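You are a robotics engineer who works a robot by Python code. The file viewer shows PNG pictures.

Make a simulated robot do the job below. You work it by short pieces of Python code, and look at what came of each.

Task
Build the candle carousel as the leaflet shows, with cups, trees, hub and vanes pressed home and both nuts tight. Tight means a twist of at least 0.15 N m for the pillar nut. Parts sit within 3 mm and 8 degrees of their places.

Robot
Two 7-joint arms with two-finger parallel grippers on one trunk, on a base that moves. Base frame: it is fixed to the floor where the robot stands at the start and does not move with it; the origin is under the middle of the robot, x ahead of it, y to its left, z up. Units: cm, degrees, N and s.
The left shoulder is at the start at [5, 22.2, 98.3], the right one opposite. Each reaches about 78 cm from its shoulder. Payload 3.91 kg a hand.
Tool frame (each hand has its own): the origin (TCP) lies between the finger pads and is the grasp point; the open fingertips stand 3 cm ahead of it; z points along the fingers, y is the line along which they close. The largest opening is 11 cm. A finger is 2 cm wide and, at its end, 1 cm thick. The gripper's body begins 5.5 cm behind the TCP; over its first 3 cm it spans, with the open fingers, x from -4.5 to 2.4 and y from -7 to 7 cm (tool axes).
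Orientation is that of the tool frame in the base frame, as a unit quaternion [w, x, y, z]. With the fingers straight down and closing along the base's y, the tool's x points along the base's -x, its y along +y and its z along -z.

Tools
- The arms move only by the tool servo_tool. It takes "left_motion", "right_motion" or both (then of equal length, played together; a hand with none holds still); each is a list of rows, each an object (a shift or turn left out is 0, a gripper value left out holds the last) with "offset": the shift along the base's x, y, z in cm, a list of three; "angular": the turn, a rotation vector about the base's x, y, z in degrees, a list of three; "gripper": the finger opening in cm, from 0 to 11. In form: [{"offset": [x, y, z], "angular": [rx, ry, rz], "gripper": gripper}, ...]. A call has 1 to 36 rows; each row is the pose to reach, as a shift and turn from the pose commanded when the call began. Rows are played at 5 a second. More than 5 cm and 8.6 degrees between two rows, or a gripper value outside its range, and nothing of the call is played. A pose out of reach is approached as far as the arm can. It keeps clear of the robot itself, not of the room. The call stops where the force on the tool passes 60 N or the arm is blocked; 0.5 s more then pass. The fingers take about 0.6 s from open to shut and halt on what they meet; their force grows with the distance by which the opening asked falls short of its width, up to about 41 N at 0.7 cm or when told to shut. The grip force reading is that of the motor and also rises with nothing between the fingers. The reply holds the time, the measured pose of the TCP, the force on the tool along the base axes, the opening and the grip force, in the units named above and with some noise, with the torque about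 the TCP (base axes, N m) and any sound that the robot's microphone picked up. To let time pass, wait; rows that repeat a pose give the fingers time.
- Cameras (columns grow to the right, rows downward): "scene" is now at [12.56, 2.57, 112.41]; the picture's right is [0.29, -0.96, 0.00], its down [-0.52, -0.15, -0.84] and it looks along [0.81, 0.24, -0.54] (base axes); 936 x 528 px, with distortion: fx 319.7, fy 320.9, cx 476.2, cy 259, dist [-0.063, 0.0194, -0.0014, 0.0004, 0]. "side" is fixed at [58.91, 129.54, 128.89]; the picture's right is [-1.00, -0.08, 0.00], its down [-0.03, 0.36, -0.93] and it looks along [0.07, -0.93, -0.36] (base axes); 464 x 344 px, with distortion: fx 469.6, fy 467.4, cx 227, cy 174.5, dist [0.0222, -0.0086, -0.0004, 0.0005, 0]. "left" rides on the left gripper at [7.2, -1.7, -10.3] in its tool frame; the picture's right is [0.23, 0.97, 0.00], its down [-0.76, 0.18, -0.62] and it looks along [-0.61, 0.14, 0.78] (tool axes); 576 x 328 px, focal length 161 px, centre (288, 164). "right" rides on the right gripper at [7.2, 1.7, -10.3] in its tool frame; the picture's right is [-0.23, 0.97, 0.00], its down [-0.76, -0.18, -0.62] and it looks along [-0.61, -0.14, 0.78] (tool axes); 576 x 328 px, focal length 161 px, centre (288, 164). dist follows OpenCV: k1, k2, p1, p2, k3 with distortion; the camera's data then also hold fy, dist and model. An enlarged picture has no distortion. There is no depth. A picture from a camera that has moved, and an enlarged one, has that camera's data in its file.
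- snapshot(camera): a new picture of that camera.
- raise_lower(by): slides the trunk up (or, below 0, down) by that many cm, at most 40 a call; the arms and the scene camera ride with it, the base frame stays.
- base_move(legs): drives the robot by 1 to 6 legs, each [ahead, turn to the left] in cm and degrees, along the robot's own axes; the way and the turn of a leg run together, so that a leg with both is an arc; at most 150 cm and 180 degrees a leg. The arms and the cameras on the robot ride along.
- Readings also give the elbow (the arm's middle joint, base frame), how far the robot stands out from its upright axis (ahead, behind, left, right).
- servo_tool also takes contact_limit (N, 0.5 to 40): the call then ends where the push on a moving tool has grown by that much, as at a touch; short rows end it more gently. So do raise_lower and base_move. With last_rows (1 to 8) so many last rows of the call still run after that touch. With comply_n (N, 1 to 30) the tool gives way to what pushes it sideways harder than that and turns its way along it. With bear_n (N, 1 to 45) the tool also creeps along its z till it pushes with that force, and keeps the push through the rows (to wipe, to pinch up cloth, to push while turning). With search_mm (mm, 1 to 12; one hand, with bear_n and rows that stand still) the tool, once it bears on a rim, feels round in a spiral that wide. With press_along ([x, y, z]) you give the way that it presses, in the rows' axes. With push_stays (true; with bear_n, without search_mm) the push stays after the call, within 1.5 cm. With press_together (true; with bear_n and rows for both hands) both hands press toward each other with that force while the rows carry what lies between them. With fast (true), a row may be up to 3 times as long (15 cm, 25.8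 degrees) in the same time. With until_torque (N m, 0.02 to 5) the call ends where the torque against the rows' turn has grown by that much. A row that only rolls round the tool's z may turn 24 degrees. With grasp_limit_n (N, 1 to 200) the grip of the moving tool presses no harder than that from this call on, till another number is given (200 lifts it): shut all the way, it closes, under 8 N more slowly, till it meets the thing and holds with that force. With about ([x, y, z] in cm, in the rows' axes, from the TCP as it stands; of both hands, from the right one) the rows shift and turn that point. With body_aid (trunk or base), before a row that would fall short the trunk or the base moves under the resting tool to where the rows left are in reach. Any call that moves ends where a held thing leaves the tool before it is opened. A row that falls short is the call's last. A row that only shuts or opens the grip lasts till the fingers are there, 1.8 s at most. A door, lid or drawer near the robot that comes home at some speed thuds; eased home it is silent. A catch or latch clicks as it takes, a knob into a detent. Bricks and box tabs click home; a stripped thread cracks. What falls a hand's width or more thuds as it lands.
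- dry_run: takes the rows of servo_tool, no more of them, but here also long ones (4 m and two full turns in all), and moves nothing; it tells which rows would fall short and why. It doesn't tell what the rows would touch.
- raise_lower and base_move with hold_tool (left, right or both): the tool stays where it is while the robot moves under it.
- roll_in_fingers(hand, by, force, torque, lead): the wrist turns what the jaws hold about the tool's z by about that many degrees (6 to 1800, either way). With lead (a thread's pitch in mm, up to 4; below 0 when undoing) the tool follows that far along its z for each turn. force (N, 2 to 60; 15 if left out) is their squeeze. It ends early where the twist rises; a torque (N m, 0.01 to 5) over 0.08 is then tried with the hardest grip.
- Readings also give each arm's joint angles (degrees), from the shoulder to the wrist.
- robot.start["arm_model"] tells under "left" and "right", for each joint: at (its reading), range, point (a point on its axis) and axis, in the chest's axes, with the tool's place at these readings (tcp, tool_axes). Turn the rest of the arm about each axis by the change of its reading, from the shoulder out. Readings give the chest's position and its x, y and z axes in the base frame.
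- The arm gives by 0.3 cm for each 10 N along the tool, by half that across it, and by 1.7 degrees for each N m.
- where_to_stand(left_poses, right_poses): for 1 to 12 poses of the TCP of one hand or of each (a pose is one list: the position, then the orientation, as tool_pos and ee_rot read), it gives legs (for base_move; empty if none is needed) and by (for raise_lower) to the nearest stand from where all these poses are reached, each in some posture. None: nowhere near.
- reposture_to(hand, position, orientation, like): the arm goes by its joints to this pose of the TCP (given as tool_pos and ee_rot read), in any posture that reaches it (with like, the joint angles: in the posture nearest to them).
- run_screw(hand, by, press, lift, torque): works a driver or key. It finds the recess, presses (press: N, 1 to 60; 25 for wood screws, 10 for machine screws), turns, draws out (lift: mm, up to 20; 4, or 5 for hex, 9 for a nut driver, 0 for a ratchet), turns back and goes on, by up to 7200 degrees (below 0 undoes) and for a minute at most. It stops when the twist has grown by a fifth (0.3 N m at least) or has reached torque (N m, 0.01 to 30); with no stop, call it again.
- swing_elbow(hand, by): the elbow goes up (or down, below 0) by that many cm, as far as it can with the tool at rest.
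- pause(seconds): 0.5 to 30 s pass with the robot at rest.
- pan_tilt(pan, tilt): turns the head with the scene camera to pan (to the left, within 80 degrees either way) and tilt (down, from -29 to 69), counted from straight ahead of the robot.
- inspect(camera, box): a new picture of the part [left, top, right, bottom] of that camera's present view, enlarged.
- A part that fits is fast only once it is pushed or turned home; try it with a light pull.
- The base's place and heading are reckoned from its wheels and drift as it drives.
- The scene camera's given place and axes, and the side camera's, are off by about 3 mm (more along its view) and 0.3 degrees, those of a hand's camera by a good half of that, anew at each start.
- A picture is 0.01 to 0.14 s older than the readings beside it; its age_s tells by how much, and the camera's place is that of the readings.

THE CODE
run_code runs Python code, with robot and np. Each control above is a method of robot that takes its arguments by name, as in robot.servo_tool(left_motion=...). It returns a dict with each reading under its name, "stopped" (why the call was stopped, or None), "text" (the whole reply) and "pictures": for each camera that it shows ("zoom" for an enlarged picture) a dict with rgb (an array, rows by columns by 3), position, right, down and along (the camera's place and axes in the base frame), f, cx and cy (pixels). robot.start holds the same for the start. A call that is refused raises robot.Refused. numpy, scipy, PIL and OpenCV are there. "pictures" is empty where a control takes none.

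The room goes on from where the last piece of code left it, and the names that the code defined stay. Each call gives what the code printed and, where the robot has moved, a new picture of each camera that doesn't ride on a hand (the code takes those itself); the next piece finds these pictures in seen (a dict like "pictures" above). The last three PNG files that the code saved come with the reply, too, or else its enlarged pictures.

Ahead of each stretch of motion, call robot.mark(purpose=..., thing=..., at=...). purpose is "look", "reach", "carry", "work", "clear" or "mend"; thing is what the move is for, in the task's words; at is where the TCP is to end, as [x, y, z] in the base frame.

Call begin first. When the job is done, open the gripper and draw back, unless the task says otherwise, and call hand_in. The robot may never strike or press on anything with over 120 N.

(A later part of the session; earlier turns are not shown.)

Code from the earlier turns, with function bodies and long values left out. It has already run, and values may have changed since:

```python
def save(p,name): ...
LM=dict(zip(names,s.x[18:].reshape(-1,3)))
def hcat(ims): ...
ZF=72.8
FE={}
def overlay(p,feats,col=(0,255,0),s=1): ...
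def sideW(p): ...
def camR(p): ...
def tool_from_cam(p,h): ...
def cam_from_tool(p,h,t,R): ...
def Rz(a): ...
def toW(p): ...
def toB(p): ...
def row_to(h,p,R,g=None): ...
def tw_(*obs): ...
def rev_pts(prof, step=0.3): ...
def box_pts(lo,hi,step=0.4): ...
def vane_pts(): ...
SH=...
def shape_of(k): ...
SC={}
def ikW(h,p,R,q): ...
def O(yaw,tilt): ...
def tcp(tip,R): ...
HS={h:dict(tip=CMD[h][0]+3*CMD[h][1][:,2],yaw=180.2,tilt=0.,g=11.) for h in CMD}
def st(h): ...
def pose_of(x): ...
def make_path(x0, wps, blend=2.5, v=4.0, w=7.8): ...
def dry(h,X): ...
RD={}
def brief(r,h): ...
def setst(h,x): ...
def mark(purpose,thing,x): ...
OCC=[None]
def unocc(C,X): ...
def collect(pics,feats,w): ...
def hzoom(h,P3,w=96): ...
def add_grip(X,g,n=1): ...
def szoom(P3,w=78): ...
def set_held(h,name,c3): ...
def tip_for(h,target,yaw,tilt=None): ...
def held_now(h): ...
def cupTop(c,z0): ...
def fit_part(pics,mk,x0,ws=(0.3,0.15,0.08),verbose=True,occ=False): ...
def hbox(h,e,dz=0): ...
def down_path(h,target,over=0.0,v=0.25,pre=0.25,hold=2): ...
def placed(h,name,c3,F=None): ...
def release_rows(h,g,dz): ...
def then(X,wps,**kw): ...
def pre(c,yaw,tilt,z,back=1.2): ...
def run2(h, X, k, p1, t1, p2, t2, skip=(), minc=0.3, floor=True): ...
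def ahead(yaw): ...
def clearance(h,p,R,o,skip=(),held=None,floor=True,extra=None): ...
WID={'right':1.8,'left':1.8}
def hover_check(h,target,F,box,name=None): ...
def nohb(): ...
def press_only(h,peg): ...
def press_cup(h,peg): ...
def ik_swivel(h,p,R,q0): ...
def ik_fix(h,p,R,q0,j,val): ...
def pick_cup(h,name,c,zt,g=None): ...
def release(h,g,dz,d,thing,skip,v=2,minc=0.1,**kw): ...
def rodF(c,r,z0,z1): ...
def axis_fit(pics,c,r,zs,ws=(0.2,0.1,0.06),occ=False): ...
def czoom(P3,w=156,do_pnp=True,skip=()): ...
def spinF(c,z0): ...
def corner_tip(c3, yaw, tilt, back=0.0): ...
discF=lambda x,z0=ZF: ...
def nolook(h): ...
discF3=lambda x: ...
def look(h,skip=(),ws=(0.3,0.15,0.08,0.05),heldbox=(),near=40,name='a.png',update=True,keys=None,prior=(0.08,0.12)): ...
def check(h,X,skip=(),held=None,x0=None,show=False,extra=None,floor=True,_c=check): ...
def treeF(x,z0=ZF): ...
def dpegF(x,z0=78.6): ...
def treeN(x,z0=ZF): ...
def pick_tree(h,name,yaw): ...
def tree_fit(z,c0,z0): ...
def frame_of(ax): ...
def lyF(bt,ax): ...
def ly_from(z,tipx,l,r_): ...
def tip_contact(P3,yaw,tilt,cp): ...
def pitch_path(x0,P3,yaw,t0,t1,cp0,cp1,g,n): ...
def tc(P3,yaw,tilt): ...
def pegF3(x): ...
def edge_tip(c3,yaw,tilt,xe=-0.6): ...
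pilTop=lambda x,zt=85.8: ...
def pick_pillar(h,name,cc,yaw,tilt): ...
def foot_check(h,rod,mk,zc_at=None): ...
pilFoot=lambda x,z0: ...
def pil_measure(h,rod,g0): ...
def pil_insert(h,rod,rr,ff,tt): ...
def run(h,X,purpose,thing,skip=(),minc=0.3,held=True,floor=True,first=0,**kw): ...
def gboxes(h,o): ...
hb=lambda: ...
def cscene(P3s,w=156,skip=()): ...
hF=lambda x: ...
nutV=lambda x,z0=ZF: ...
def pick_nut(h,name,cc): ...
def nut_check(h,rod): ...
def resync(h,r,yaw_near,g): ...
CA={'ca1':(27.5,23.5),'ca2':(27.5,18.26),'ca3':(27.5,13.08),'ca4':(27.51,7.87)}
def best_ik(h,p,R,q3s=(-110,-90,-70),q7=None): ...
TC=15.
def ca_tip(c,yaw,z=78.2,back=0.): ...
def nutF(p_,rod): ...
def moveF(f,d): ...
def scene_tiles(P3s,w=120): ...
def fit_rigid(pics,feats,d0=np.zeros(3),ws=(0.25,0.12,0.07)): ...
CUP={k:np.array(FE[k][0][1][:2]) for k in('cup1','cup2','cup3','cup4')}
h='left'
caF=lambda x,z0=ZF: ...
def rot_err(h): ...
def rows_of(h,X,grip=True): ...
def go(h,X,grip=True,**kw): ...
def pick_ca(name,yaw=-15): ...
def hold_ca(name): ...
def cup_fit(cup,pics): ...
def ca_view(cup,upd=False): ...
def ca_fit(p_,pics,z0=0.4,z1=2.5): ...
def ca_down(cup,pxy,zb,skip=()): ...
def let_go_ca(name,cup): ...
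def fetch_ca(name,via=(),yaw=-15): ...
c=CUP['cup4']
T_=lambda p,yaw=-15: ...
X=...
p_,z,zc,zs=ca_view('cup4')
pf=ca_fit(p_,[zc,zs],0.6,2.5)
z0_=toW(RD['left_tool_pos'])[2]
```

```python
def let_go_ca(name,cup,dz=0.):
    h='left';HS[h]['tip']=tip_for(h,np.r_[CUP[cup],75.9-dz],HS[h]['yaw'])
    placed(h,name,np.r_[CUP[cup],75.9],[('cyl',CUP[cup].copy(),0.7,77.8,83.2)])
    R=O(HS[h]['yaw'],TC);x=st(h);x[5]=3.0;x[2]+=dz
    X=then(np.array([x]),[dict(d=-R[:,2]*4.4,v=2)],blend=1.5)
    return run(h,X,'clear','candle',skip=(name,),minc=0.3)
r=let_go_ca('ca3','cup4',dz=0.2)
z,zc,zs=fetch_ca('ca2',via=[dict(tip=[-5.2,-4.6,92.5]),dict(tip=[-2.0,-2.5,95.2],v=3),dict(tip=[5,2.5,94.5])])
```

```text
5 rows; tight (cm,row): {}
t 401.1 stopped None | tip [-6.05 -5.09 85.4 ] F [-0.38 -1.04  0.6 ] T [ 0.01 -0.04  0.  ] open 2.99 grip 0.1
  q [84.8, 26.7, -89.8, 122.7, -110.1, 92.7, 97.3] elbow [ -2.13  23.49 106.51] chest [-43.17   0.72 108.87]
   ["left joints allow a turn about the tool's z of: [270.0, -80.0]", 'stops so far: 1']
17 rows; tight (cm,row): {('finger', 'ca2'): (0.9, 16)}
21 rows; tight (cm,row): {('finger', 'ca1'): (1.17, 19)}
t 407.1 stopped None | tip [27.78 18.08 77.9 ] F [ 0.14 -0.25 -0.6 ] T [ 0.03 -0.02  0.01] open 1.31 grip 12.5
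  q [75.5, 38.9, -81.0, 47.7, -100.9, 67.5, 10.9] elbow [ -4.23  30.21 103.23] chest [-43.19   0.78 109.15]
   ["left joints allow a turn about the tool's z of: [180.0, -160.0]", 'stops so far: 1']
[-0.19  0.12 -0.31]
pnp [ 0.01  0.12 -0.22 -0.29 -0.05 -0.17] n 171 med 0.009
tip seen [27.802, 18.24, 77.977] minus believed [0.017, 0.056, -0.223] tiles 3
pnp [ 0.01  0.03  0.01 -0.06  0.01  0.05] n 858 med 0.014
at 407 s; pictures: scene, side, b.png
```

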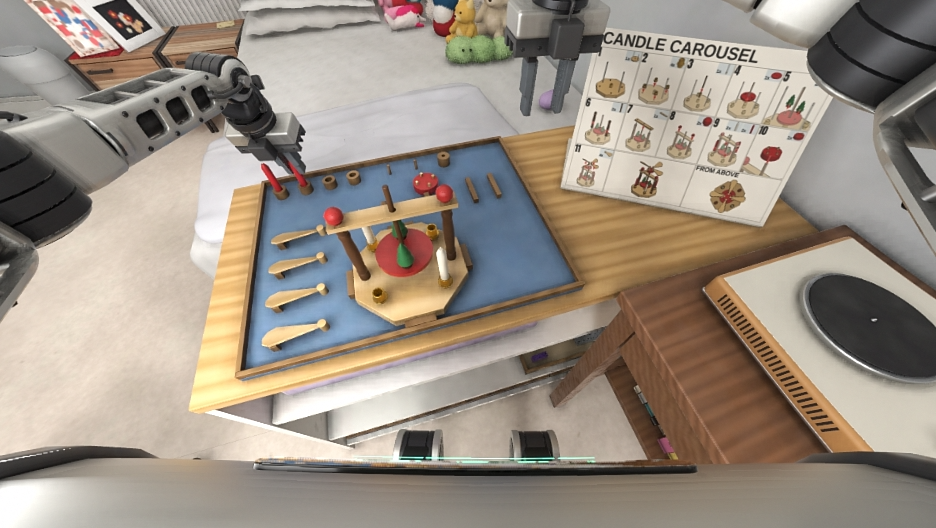

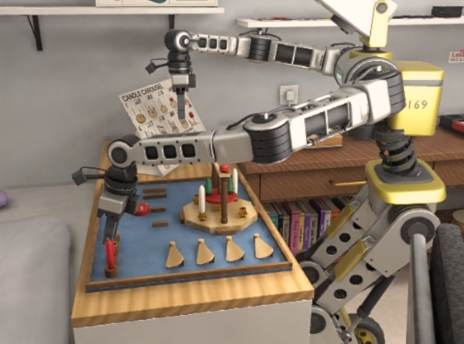

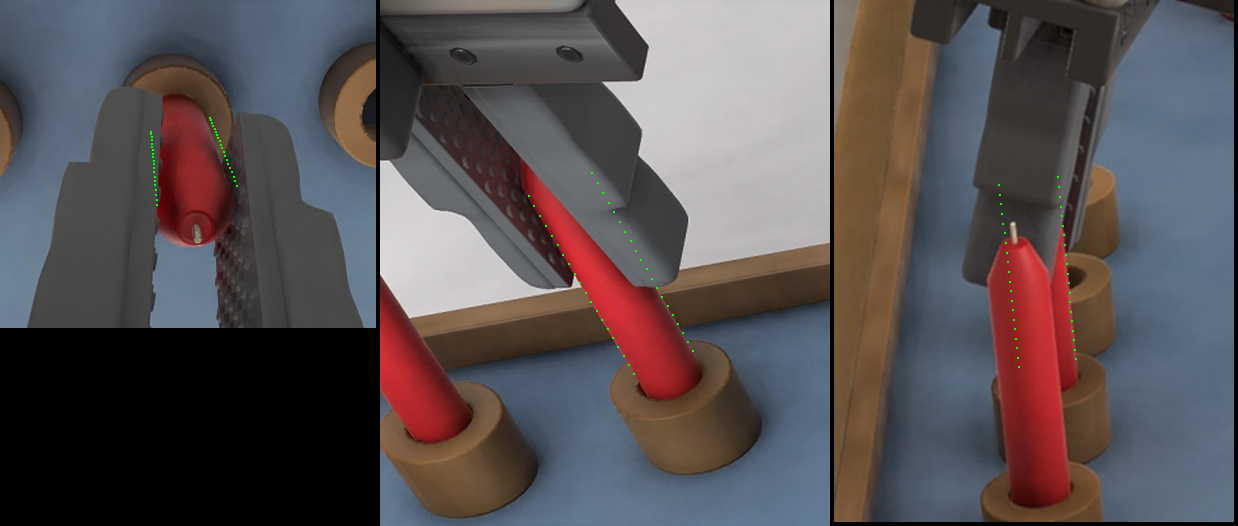

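```python
HS[h]['tip'][2]=78.0;hold_ca('ca2');c=CUP['cup2']
X=make_path(st(h),[dict(d=[0,0,2.6],v=1.2),dict(tip=[24.5,15,84.3],yaw=-28),dict(tip=tip_for(h,np.r_[c+[2.2,0.8],79.2],-138),yaw=-138),dict(tip=tip_for(h,np.r_[c,78.8],-145),yaw=-145,v=1.6),dict(tip=tip_for(h,np.r_[c,77.9],-145),v=0.8)],blend=1.8)
r=run(h,X,'carry','candle',skip=('stands',),minc=0.3)
p_,z,zc,zs=ca_view('cup2')
```

```text
held at (tool) [-1.63  0.    7.95]
23 rows; tight (cm,row): {('held', 'cup2'): (0.61, 23)}
t 412.0 stopped None | tip [ 4.9  -5.55 83.04] F [-1.3  -0.58  0.3 ] T [-0.01 -0.02  0.02] open 1.31 grip 13.2
  q [79.1, 26.6, -82.1, 78.9, -85.3, 87.6, -76.8] elbow [ -2.55  23.74 104.45] chest [-43.05   0.76 109.15]
   ["left joints allow a turn about the tool's z of: [90.0, -250.0]", 'stops so far: 1']
pnp [ 0.08  0.01 -0.02  0.13  0.21 -0.29] n 178 med 0.012
tip seen [5.03, -5.527, 83.077] minus believed [0.045, 0.031, -0.023] tiles 6
held [ 5.25 -5.35 77.88] cup [ 5.23 -5.39]
pnp [ 0.03  0.03  0.03 -0.06  0.04  0.05] n 888 med 0.014
at 412 s; pictures: scene, side, b.png
```

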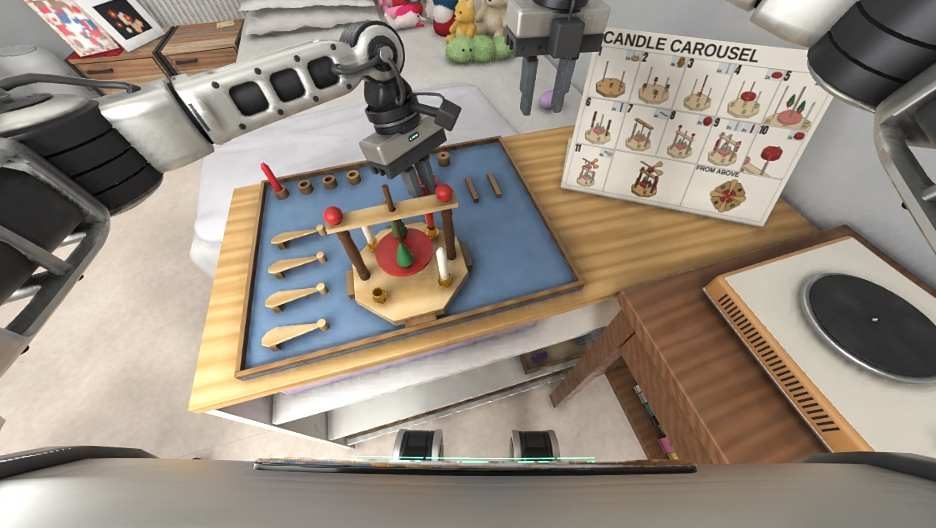

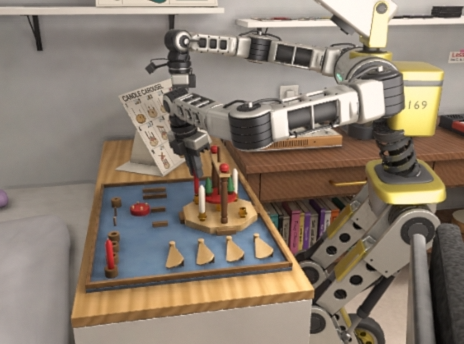

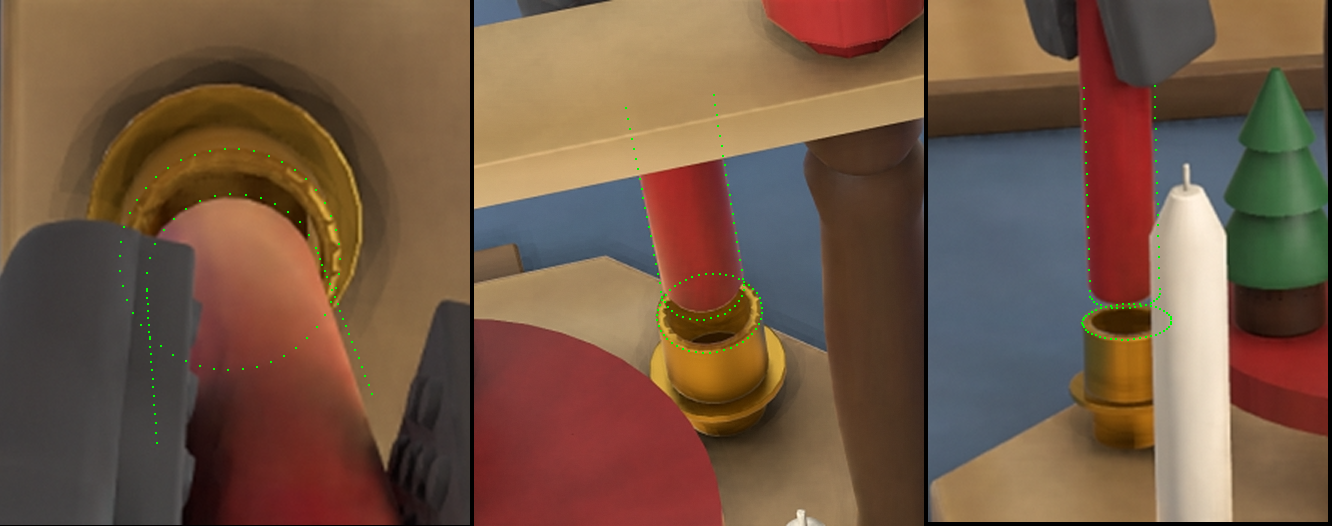

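```python
pf=ca_fit(p_,[zc,zs],0.6,2.5)
z0_=toW(RD['left_tool_pos'])[2]
assert np.linalg.norm(pf-p_[:2])<0.15
r=ca_down('cup2',(2*pf+p_[:2])/3,77.85);print('went down',z0_-toW(RD['left_tool_pos'])[2])
```

```text
fit [5.278, -5.364] n 71 med 0.013
shift [-0.04 -0.03]
t 415.1 stopped stopped in row 12 (left hand): the force on the tool changed by as much as was asked; the commanded pose now lies on the row's line, as far along as the tool got | tip [ 4.84 -5.59 81.13] F [0.18 0.26 0.3 ] T [0.01 0.01 0.  ] open 1.31 grip 13.0
  q [77.2, 26.3, -83.0, 78.3, -86.6, 85.6, -77.5] elbow [ -2.95  23.66 103.14] chest [-43.05   0.76 109.15]
   ["left joints allow a turn about the tool's z of: [90.0, -250.0]", 'stops so far: 1', "stopped in row 12 (left hand): the force on the tool changed by as much as was asked; the commanded pose now lies on the row's line, as far along as the tool got"]
pnp [ 0.04  0.03  0.04 -0.07  0.06  0.05] n 889 med 0.013
went down 1.9100000000000108
at 415 s; pictures: scene, side, b.png
```

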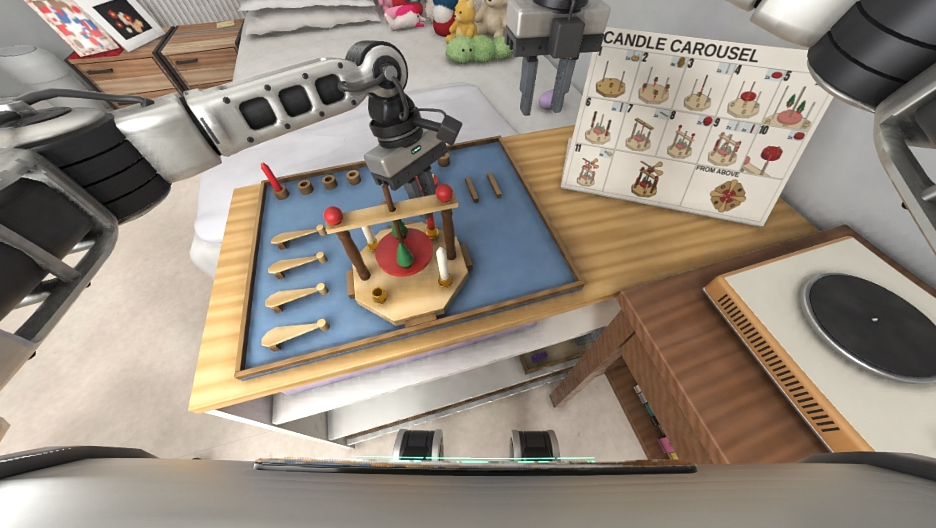

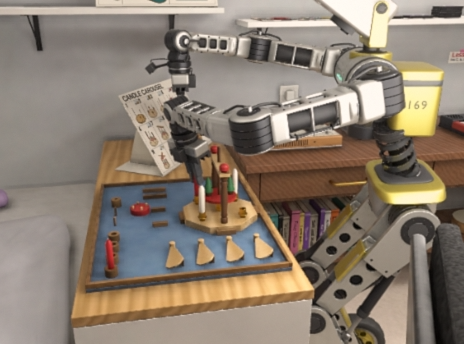

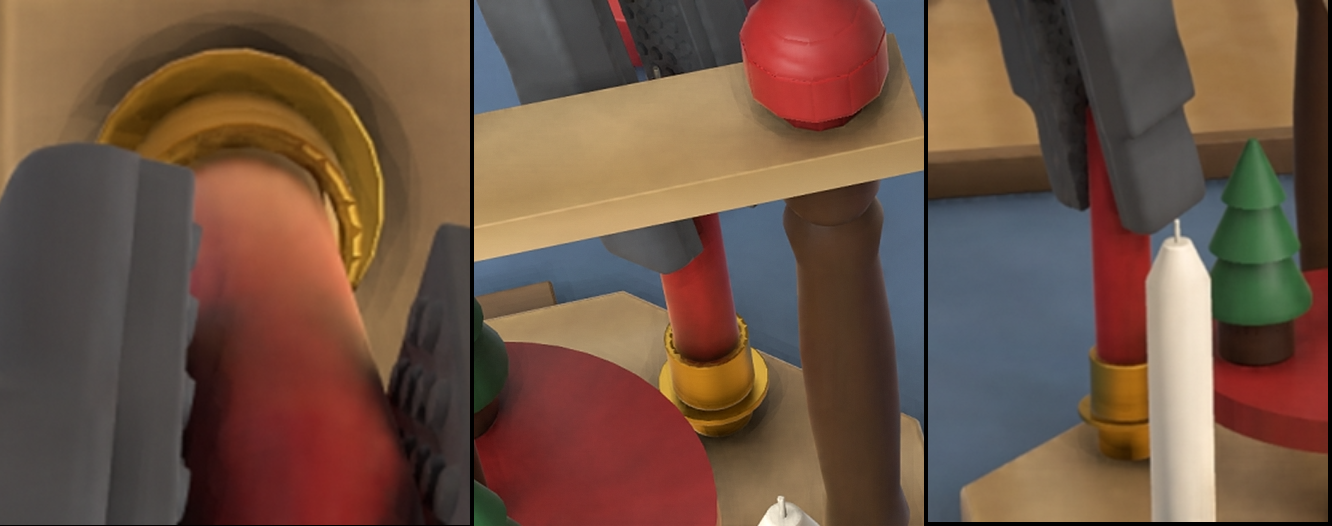

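```python
r=let_go_ca('ca2','cup2',dz=-0.05)
z,zc,zs=fetch_ca('ca1',via=[dict(d=[3.5,1.5,1.5],yaw=-135)])
```

```text
5 rows; tight (cm,row): {('body', 'bar'): (1.37, 1), ('body', 'spin'): (1.49, 2)}
t 416.6 stopped None | tip [ 5.92 -4.95 85.4 ] F [-0.04  0.63 -1.  ] T [-0.01 -0.03  0.  ] open 2.99 grip 0.1
  q [81.2, 27.2, -80.9, 78.0, -83.9, 90.1, -77.7] elbow [ -2.37  24.07 105.27] chest [-43.04   0.77 109.15]
   ["left joints allow a turn about the tool's z of: [90.0, -250.0]", 'stops so far: 1']
21 rows; tight (cm,row): {('finger', 'ca1'): (0.9, 20)}
25 rows; tight (cm,row): {}
t 423.4 stopped None | tip [27.81 23.27 78.19] F [-0.05 -0.19  0.3 ] T [ 0.02 -0.01  0.01] open 1.27 grip 12.6
  q [74.4, 44.1, -78.9, 47.4, -99.3, 67.4, 4.6] elbow [ -5.42  32.47 103.59] chest [-43.05   0.76 109.15]
   ["left joints allow a turn about the tool's z of: [170.0, -170.0]", 'stops so far: 1']
[-0.36 -0.08 -0.33]
pnp [ 0.64  0.21 -0.   -0.39  0.49 -1.  ] n 110 med 0.007
tip seen [28.292, 23.602, 78.238] minus believed [0.508, 0.178, 0.038] tiles 2
pnp [ 0.01  0.02  0.01 -0.07  0.02  0.08] n 788 med 0.014
at 423 s; pictures: scene, side, b.png
```

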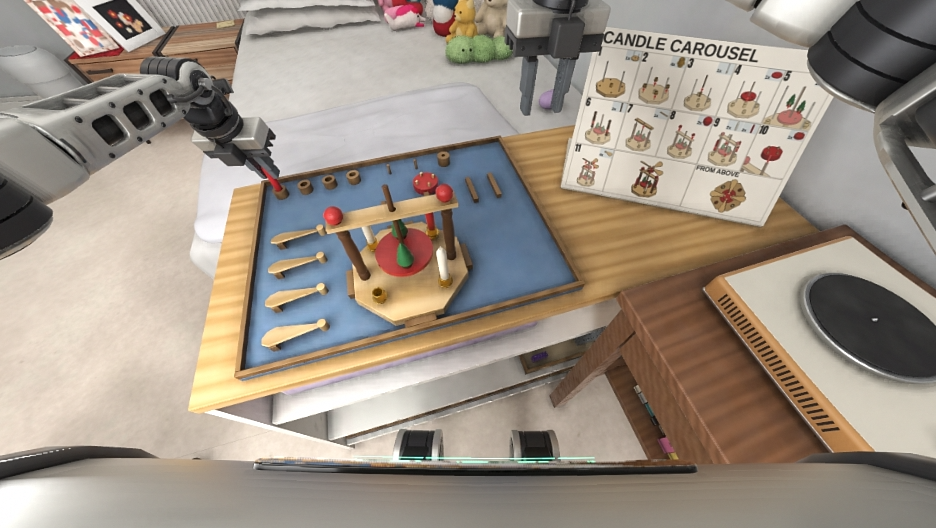

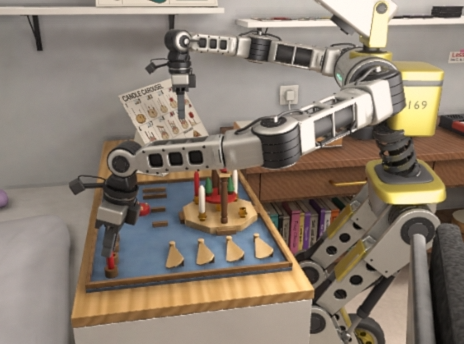

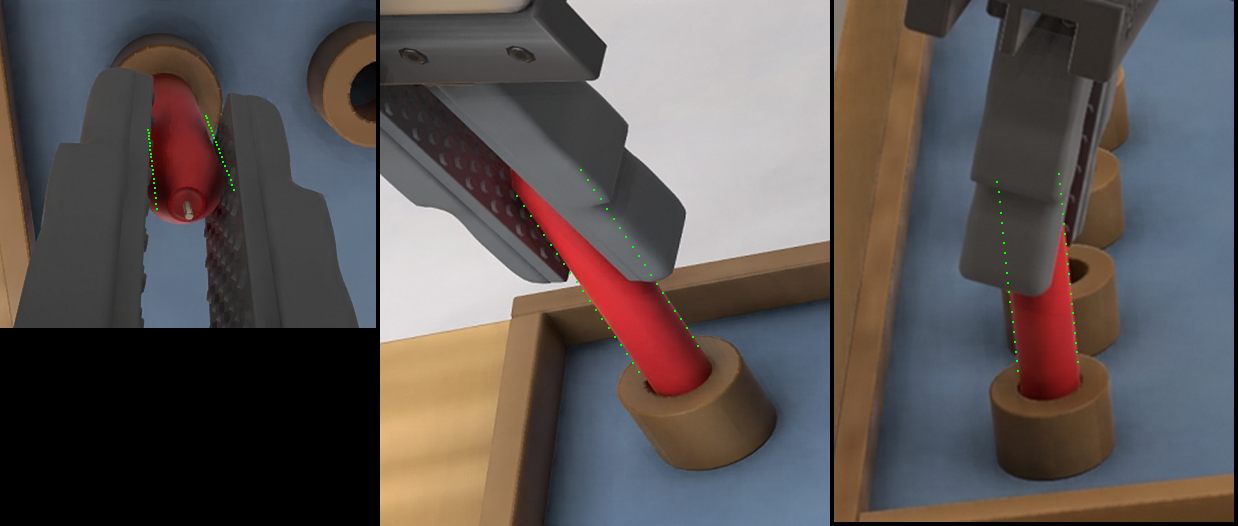

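```python
hold_ca('ca1');c=CUP['cup1']
X=make_path(st(h),[dict(d=[0,0,2.6],v=1.2),dict(tip=T_([23,22.5,79])),dict(tip=T_([0,17,80])),dict(tip=T_([-5.8,11.5,79.8])),dict(tip=T_(np.r_[c,79.1]),v=2.2),dict(tip=T_(np.r_[c,77.9]),v=0.8)],blend=1.8)
r=run(h,X,'carry','candle',skip=('stands',),minc=0.3)
p_,z,zc,zs=ca_view('cup1');pf=ca_fit(p_,[zc,zs],0.6,2.5)
```

```text
held at (tool) [-1.68  0.    8.14]
18 rows; tight (cm,row): {('held', 'cup1'): (0.6, 18)}
t 427.3 stopped None | tip [-5.    5.19 83.31] F [-0.2  -0.36  0.3 ] T [-0.02  0.01 -0.03] open 1.27 grip 12.9
  q [76.7, 50.0, -86.3, 135.6, -115.7, 90.4, 86.6] elbow [ -6.23  35.41 104.22] chest [-43.     0.77 108.7 ]
   ["left joints allow a turn about the tool's z of: [270.0, -90.0]", 'stops so far: 1']
pnp [ 0.05  0.04 -0.04 -0.43  0.03 -0.38] n 354 med 0.01
tip seen [-4.978, 5.181, 83.27] minus believed [0.035, -0.042, -0.03] tiles 5
held [-5.27  5.22 77.87] cup [-5.3  5.3]
pnp [ 0.05  0.01  0.03 -0.04  0.05  0.06] n 698 med 0.014
fit [-5.277, 5.223] n 80 med 0.004
at 427 s; pictures: scene, side, b.png
```

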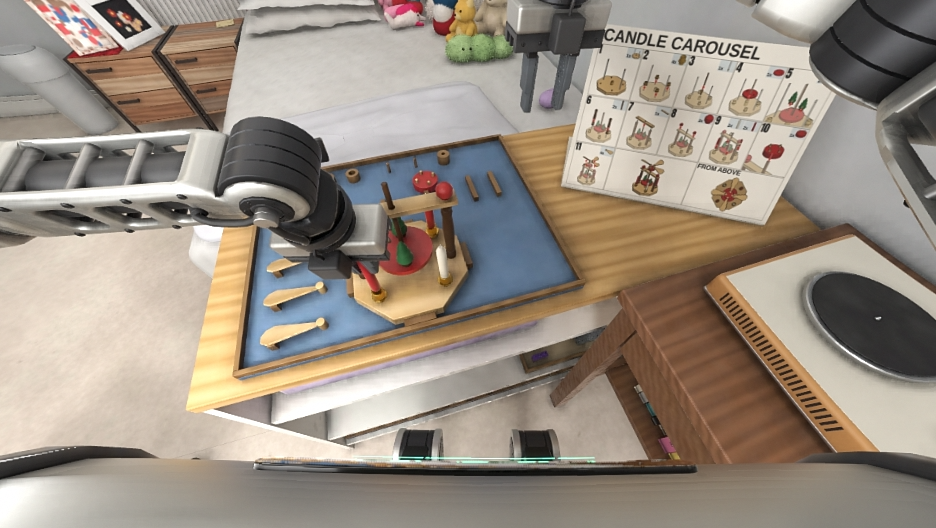

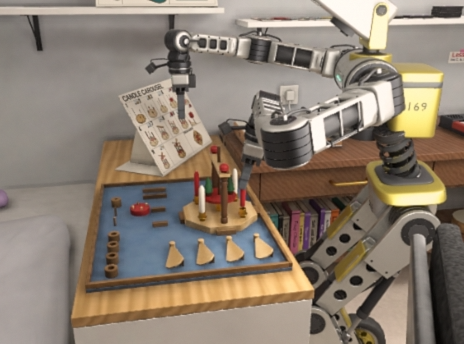

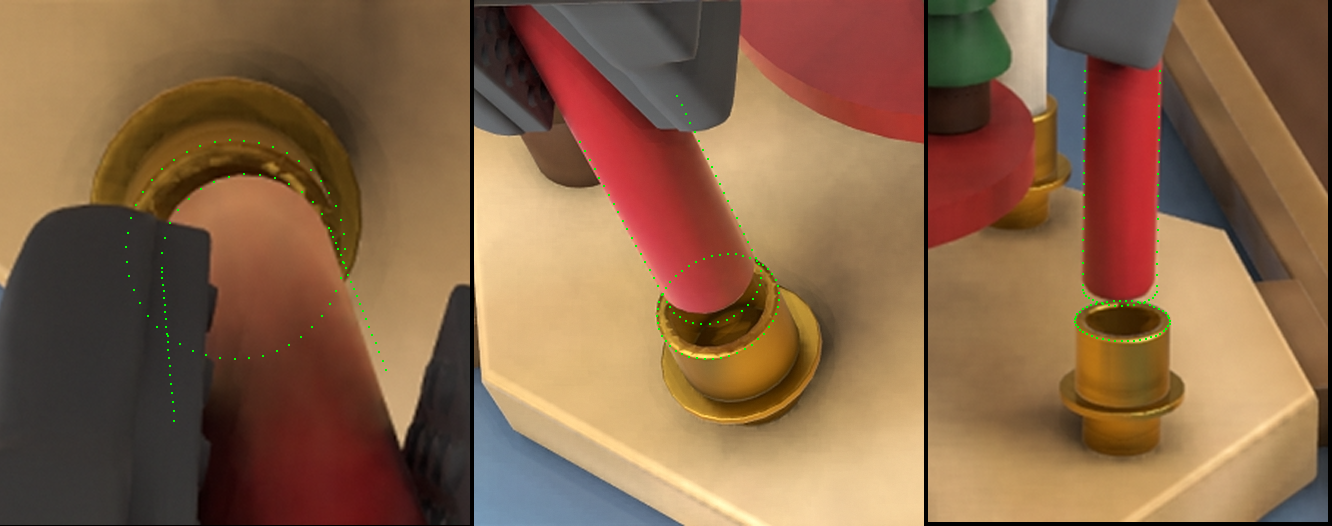

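```python
z0_=toW(RD['left_tool_pos'])[2]
r=ca_down('cup1',pf,77.85);print('went down',z0_-toW(RD['left_tool_pos'])[2])
zc,=cscene([np.r_[20.96,-7,74]],w=70);zs=szoom(np.r_[20.96,-7,74],w=50)
print({k:LM[k] for k in LM if k.startswith('h')},FE['hub'],SH['hub'].min(0),SH['hub'].max(0))
save(hcat([overlay(zc,FE['hub'])[:,200:750],overlay(zs,FE['hub'],s=1.5)]),'c.png')
```

```text
shift [-0.02  0.08]
t 430.2 stopped stopped in row 12 (left hand): the force on the tool changed by as much as was asked; the commanded pose now lies on the row's line, as far along as the tool got | tip [-5.09  5.14 81.24] F [0.42 0.4  0.8 ] T [ 0.01 -0.01 -0.01] open 1.27 grip 12.6
  q [74.0, 50.0, -88.2, 134.9, -119.8, 88.6, 86.7] elbow [ -6.53  35.57 103.24] chest [-43.01   0.76 108.7 ]
   ["left joints allow a turn about the tool's z of: [280.0, -90.0]", 'stops so far: 1', "stopped in row 12 (left hand): the force on the tool changed by as much as was asked; the commanded pose now lies on the row's line, as far along as the tool got"]
pnp [ 0.05  0.01  0.05 -0.05  0.06  0.07] n 673 med 0.013
went down 2.069999999999993
pnp [ 0.05 -0.01  0.04 -0.02  0.05  0.05] n 691 med 0.012
{'h1': array([22.81, -6.51, 75.14]), 'h2': array([21.44, -8.85, 75.15]), 'h3': array([19.12, -7.48, 75.14]), 'h4': array([20.46, -5.16, 75.14]), 'hub': array([20.96, -7.  , 74.4 ])} [('circ', [np.float64(20.958370636321646), np.float64(-7.002252158784476), 74.37], 2.7, 'far'), ('circ', [np.float64(20.958370636321646), np.float64(-7.002252158784476), 72.8], 2.7, 'near'), ('cyl', array([20.96, -7.  , 74.4 ]), 2.7, 72.89999999999999, 74.27000000000001)] [-2.7 -2.7  0. ] [2.7 2.7 2.4]
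at 430 s; pictures: scene, side, b.png, c.png
```

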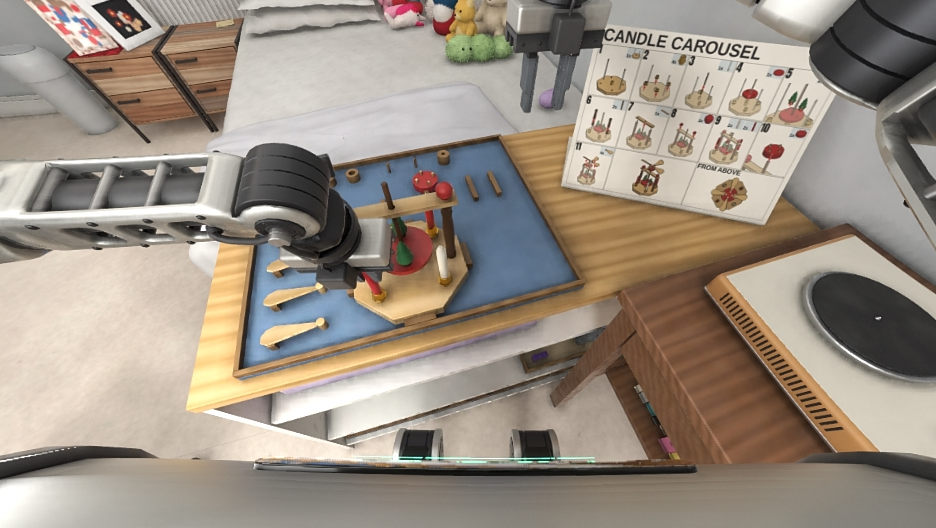

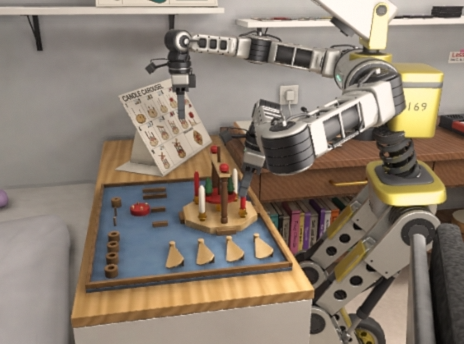

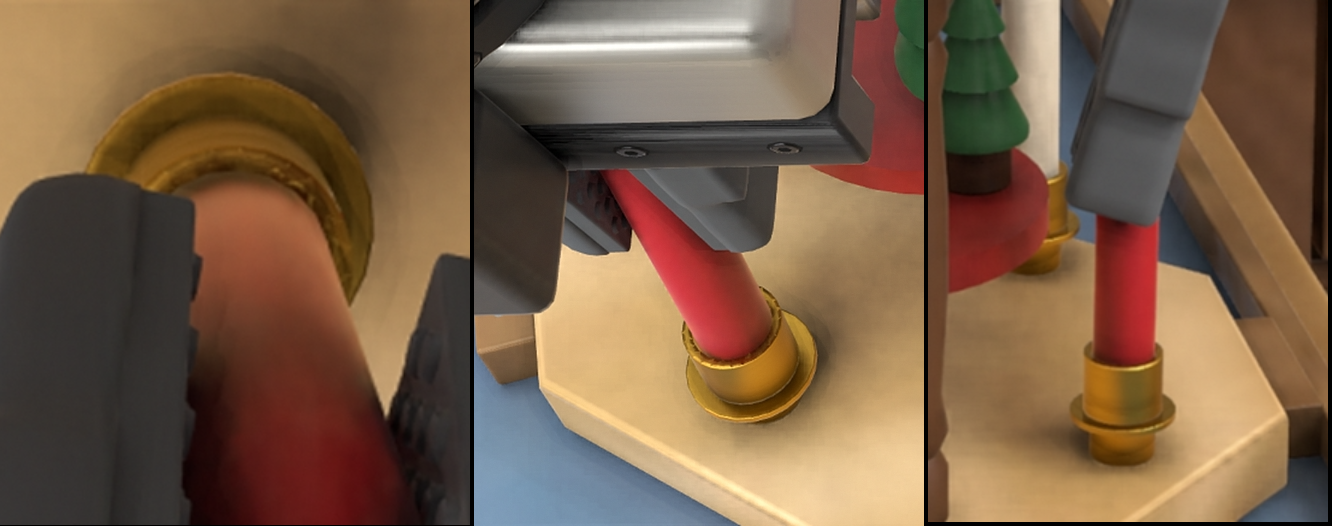

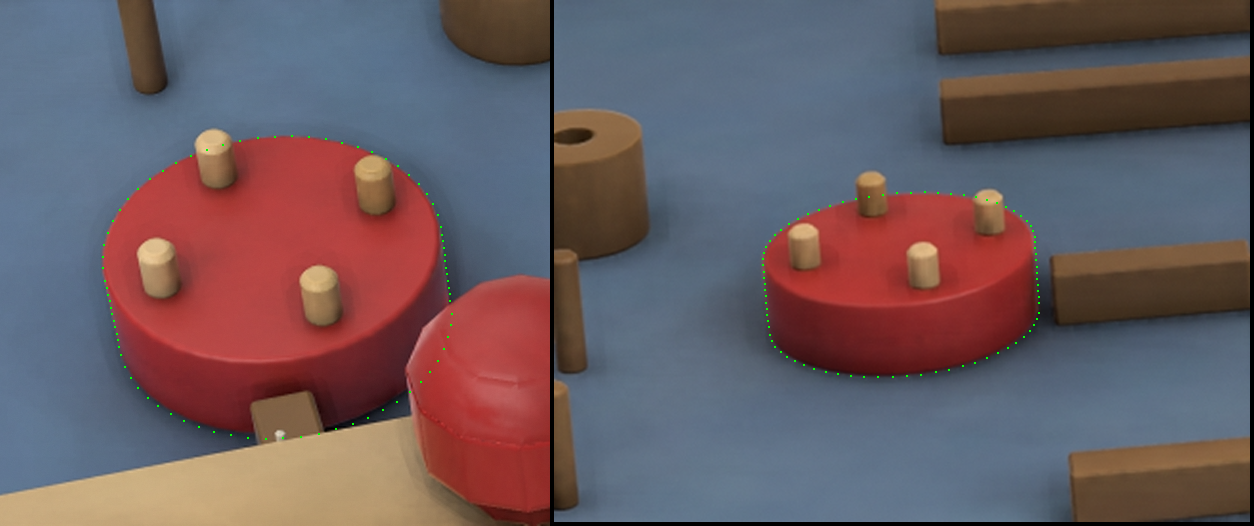

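```python
r=let_go_ca('ca1','cup1',dz=-0.05)
WID[h]=0;HC=np.array([20.96,-7.0]);YH=-30.3;TH=14.
def hub_tip(c,back=0.):
    R=O(YH,TH);return np.r_[c[0],c[1],73.3]+ahead(YH)*(0.55*np.tan(np.radians(TH)))-back*R[:,2]
for zz in(0,3):print(best_ik(h,*pose_of(np.r_[hub_tip(HC,zz),YH,TH]),(-80,)),clearance(h,*pose_of(np.r_[hub_tip(HC,zz),YH,TH]),7.0,skip=('hub',),floor=False))
X=make_path(st(h),[dict(tip=[-5.2,5.0,92.5]),dict(tip=[-2.0,3.6,95.2],v=3,yaw=-20),dict(tip=[5.5,0.3,94.5],yaw=-25,g=4),dict(tip=hub_tip(HC,7.5),yaw=YH,tilt=TH,g=7.0),dict(tip=hub_tip(HC,3.2),v=2.2)],blend=1.8)
r=run(h,X,'reach','hub',minc=0.5)
look(h,name='a.png',update=False);z=hzoom(h,np.r_[HC,74],w=130)
hubF=lambda x,z0=ZF:[('circ',[x[0],x[1],z0+1.57],2.7,'far'),('circ',[x[0],x[1],z0],2.7,'near'),('cyl',x,2.7,z0+.1,z0+1.47)]
c2=fit_part([z],hubF,HC,(0.15,0.08),occ=True);save(overlay(z,hubF(c2)),'b.png')
S=SH['spin'];print([(round(float(zz),2),round(float(np.linalg.norm(S[np.abs(S[:,2]-zz)<0.2][:,:2],axis=1).max()),2)) for zz in np.unique(np.round(S[:,2],1))[:40:2]],SC['bush'][:,2].max(),SC['disc'][:,2].min(),SC['spin'][:,2].min())
```

```text
5 rows; tight (cm,row): {}
t 431.8 stopped None | tip [-6.02  5.55 85.65] F [-0.42  0.74  0.1 ] T [0.02 0.03 0.02] open 2.97 grip 0.1
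  q [78.5, 50.4, -83.2, 138.7, -111.6, 93.5, 88.3] elbow [ -6.23  35.26 105.12] chest [-43.01   0.76 108.7 ]
   ["left joints allow a turn about the tool's z of: [270.0, -90.0]", 'stops so far: 1']
(0.0, [72, 10, -80, 41, -111, 67, 19]) (2.5, 'finger', 'blocks')
(0.0, [74, 14, -80, 49, -111, 71, 23]) (2.99, 'finger', 'blocks')
15 rows; tight (cm,row): {}
t 435.4 stopped None | tip [20.47 -6.74 76.29] F [ 0.34  0.11 -0.8 ] T [-0.01  0.01 -0.02] open 7.0 grip 0.1
  q [74.3, 14.0, -82.4, 49.5, -109.4, 69.8, 23.1] elbow [ -3.31  17.47 101.79] chest [-43.05   0.67 109.37]
   ["left joints allow a turn about the tool's z of: [190.0, -150.0]", 'stops so far: 1']
pnp [ 0.   -0.   -0.06  0.    0.14  0.08] n 128 med 0.006
tip seen [20.378, -6.688, 76.354] minus believed [-0.032, -0.009, -0.051] tiles 3
fit [20.95, -6.998] n 60 med 0.006
[(0.0, 0.4), (0.6, 0.4), (1.3, 0.4), (2.0, 0.4), (2.6, 0.9), (3.4, 0.9), (4.1, 0.4), (4.7, 0.4), (5.3, 0.4), (5.9, 0.4), (6.5, 0.4), (7.1, 0.4), (7.7, 0.4), (8.3, 0.4), (8.9, 0.4), (9.5, 0.4), (10.1, 0.4), (10.7, 0.4), (11.4, 0.4), (12.0, 0.4)] 77.0 78.6 74.8
at 435 s; pictures: scene, side, a.png, b.png
```

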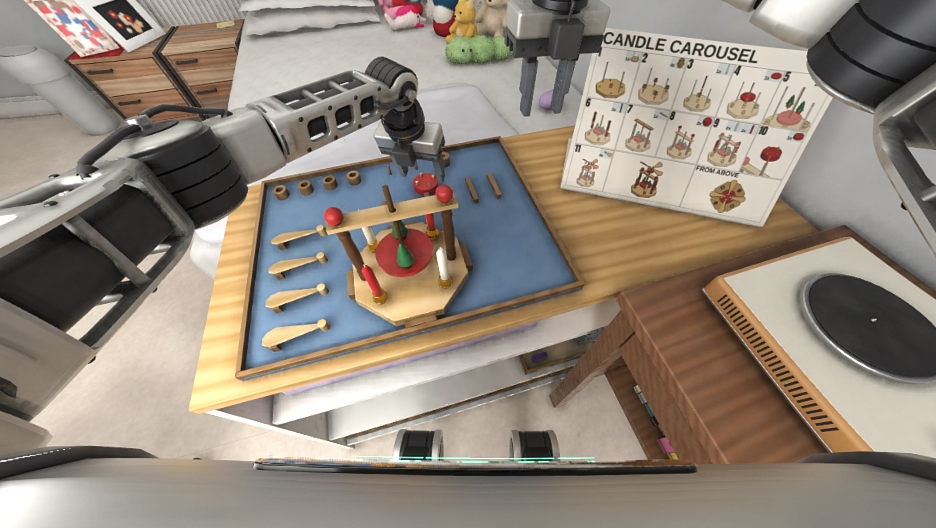

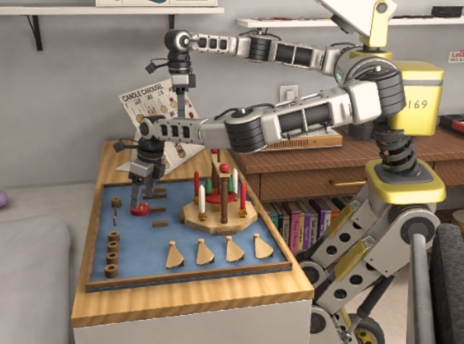

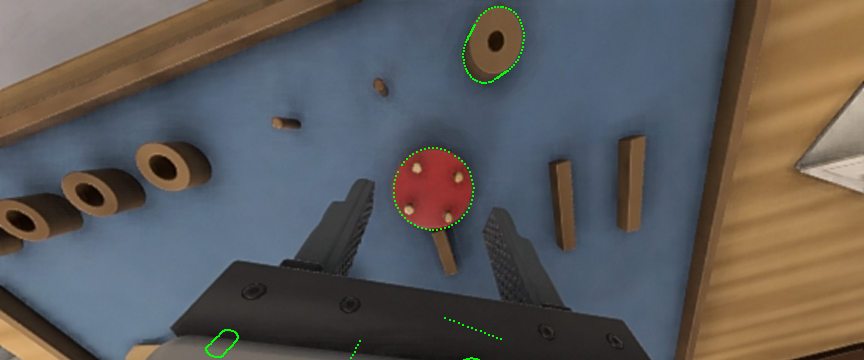

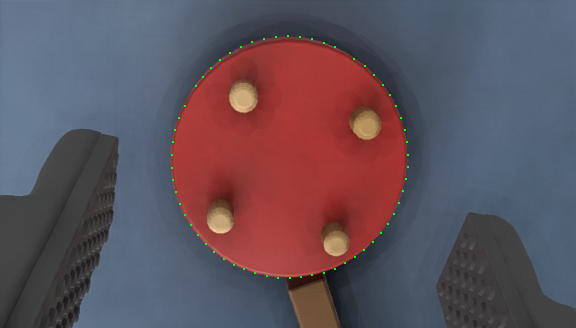

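```python
HS[h]['tip']=HS[h]['tip']+[-0.02,-0.01,-0.06];WID[h]=5.4
X=make_path(st(h),[dict(tip=hub_tip(HC,1.0),v=1.4,g=6.6),dict(tip=hub_tip(HC),v=0.6,g=6.4)],blend=1.5);X=add_grip(np.vstack([X,X[-1]]),0)
r=run(h,X,'reach','hub',skip=('hub',),minc=0.15,grasp_limit_n=35);HS[h]['g']=0.
print(rot_err(h));nolook(h);z=hzoom(h,np.r_[HC,74],w=150)
c2=fit_part([z],hubF,HC,(0.15,0.08),occ=True)
zs=szoom(np.r_[HC,74],w=50);zc,=cscene([np.r_[HC,74]],w=80,skip=('hub',))
save(hcat([overlay(z,hubF(c2)),overlay(zc,hubF(HC))[:,250:700],overlay(zs,hubF(HC),s=1.5)[:,100:600]]),'b.png')
```

```text
7 rows; tight (cm,row): {('finger', 'floor'): (0.27, 5)}
t 437.4 stopped None | tip [21.09 -7.11 73.21] F [-0.12 -0.07  0.1 ] T [0.01 0.01 0.03] open 5.16 grip 32.5
  q [72.1, 9.6, -82.5, 40.2, -109.2, 66.0, 18.8] elbow [ -4.11  15.35 100.28] chest [-43.05   0.67 109.37]
   ["left joints allow a turn about the tool's z of: [190.0, -160.0]", 'stops so far: 1']
[-0.21  0.07 -0.06]
fit [20.99, -6.996] n 61 med 0.007
pnp [ 0.03  0.04  0.04 -0.07  0.06  0.04] n 791 med 0.013
at 437 s; pictures: scene, side, b.png
```

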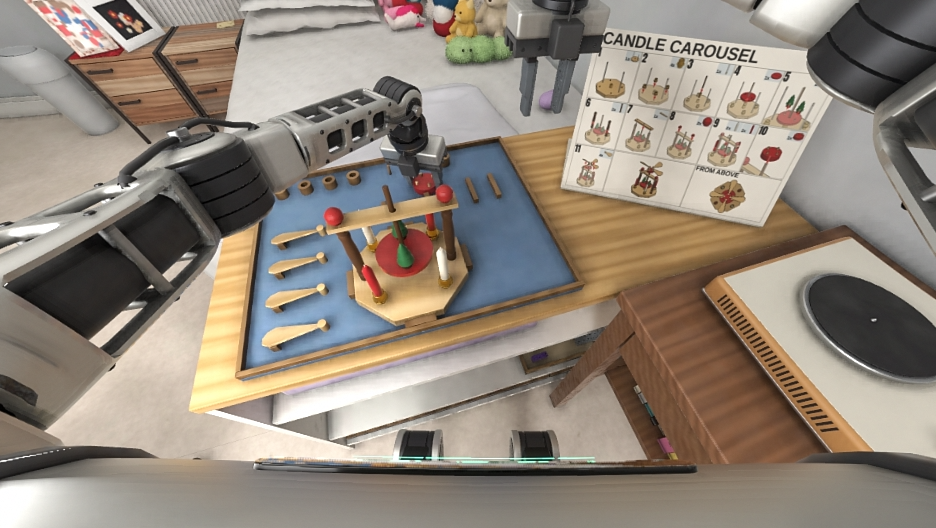

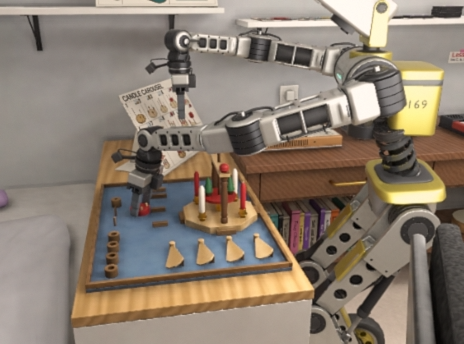

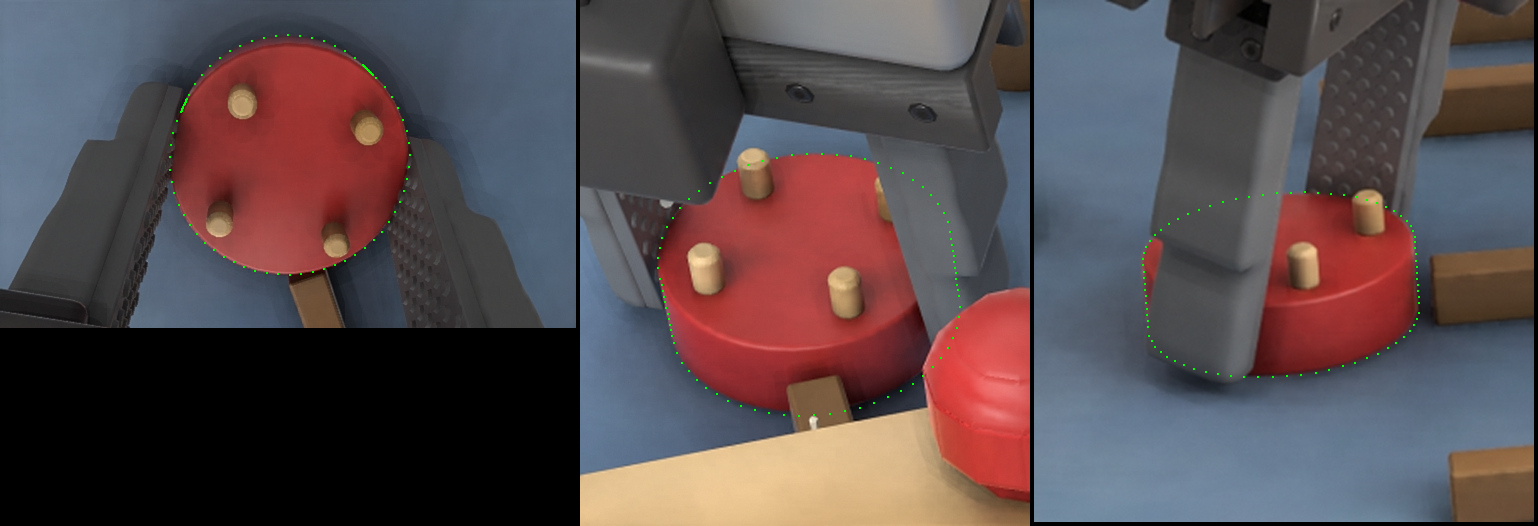

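```python
set_held(h,'hub',np.r_[(c2+HC)/2,ZF])
OCC[0]=None;zs=szoom(np.r_[0,0,91.5],w=40);zc,=cscene([np.r_[0,0,91.5]],w=80)
SP=fit_part([zc,zs],lambda x:rodF(x,0.4,91.0,92.5),[-0.04,-0.04],(0.2,0.1,0.06))
i0=hcat([overlay(zc,rodF(SP,.4,91,92.5)+[('circ',np.r_[SP,92.8],0.3,'all')])[:,250:700],overlay(zs,rodF(SP,.4,91,92.5)+[('circ',np.r_[SP,92.8],0.3,'all')],s=1.5)[:,100:600]]);save(i0,'a.png')
T_=lambda p,yaw:tip_for(h,p,yaw)
X=make_path(st(h),[dict(d=[0,0,3],v=1.6),dict(tip=T_([10,-3.4,92],-38),yaw=-38),dict(tip=T_([3.5,-1.2,95],-43),yaw=-43,v=3),dict(tip=T_(np.r_[SP,94.6],-45),yaw=-45,v=2),dict(tip=T_(np.r_[SP,93.3],-45),v=0.8)],blend=1.8)
r=run(h,X,'carry','hub',minc=0.3)
nolook(h);p_=held_now(h)
zc,=cscene([np.r_[0,0,93.5]],w=110);zs=szoom(np.r_[0,0,93.5],w=50);OCC[0]=None
F=hubF(p_,p_[2])+rodF(SP,.4,90,92.5)
save(hcat([overlay(zc,F)[:,150:800],overlay(zs,F,s=1.5)]),'b.png')
```

```text
held at (tool) [-0.24 -0.01  3.45]
pnp [ 0.03  0.04  0.05 -0.06  0.06  0.04] n 787 med 0.014
fit [0.632, 0.01] n 30 med 0.0
15 rows; tight (cm,row): {('held', 'blocks'): (0.38, 1)}
t 440.9 stopped None | tip [ 0.81 -0.16 93.8 ] F [-0.4  -0.72  0.7 ] T [-0.   -0.01  0.01] open 5.16 grip 31.8
  q [85.8, 42.4, -73.4, 117.1, -96.4, 93.8, 45.3] elbow [ -4.37  31.81 108.19] chest [-43.04   0.67 109.37]
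   ["left joints allow a turn about the tool's z of: [210.0, -130.0]", 'stops so far: 1']
pnp [ 0.04  0.02  0.04 -0.06  0.06  0.06] n 799 med 0.015
at 441 s; pictures: scene, side, a.png, b.png
```

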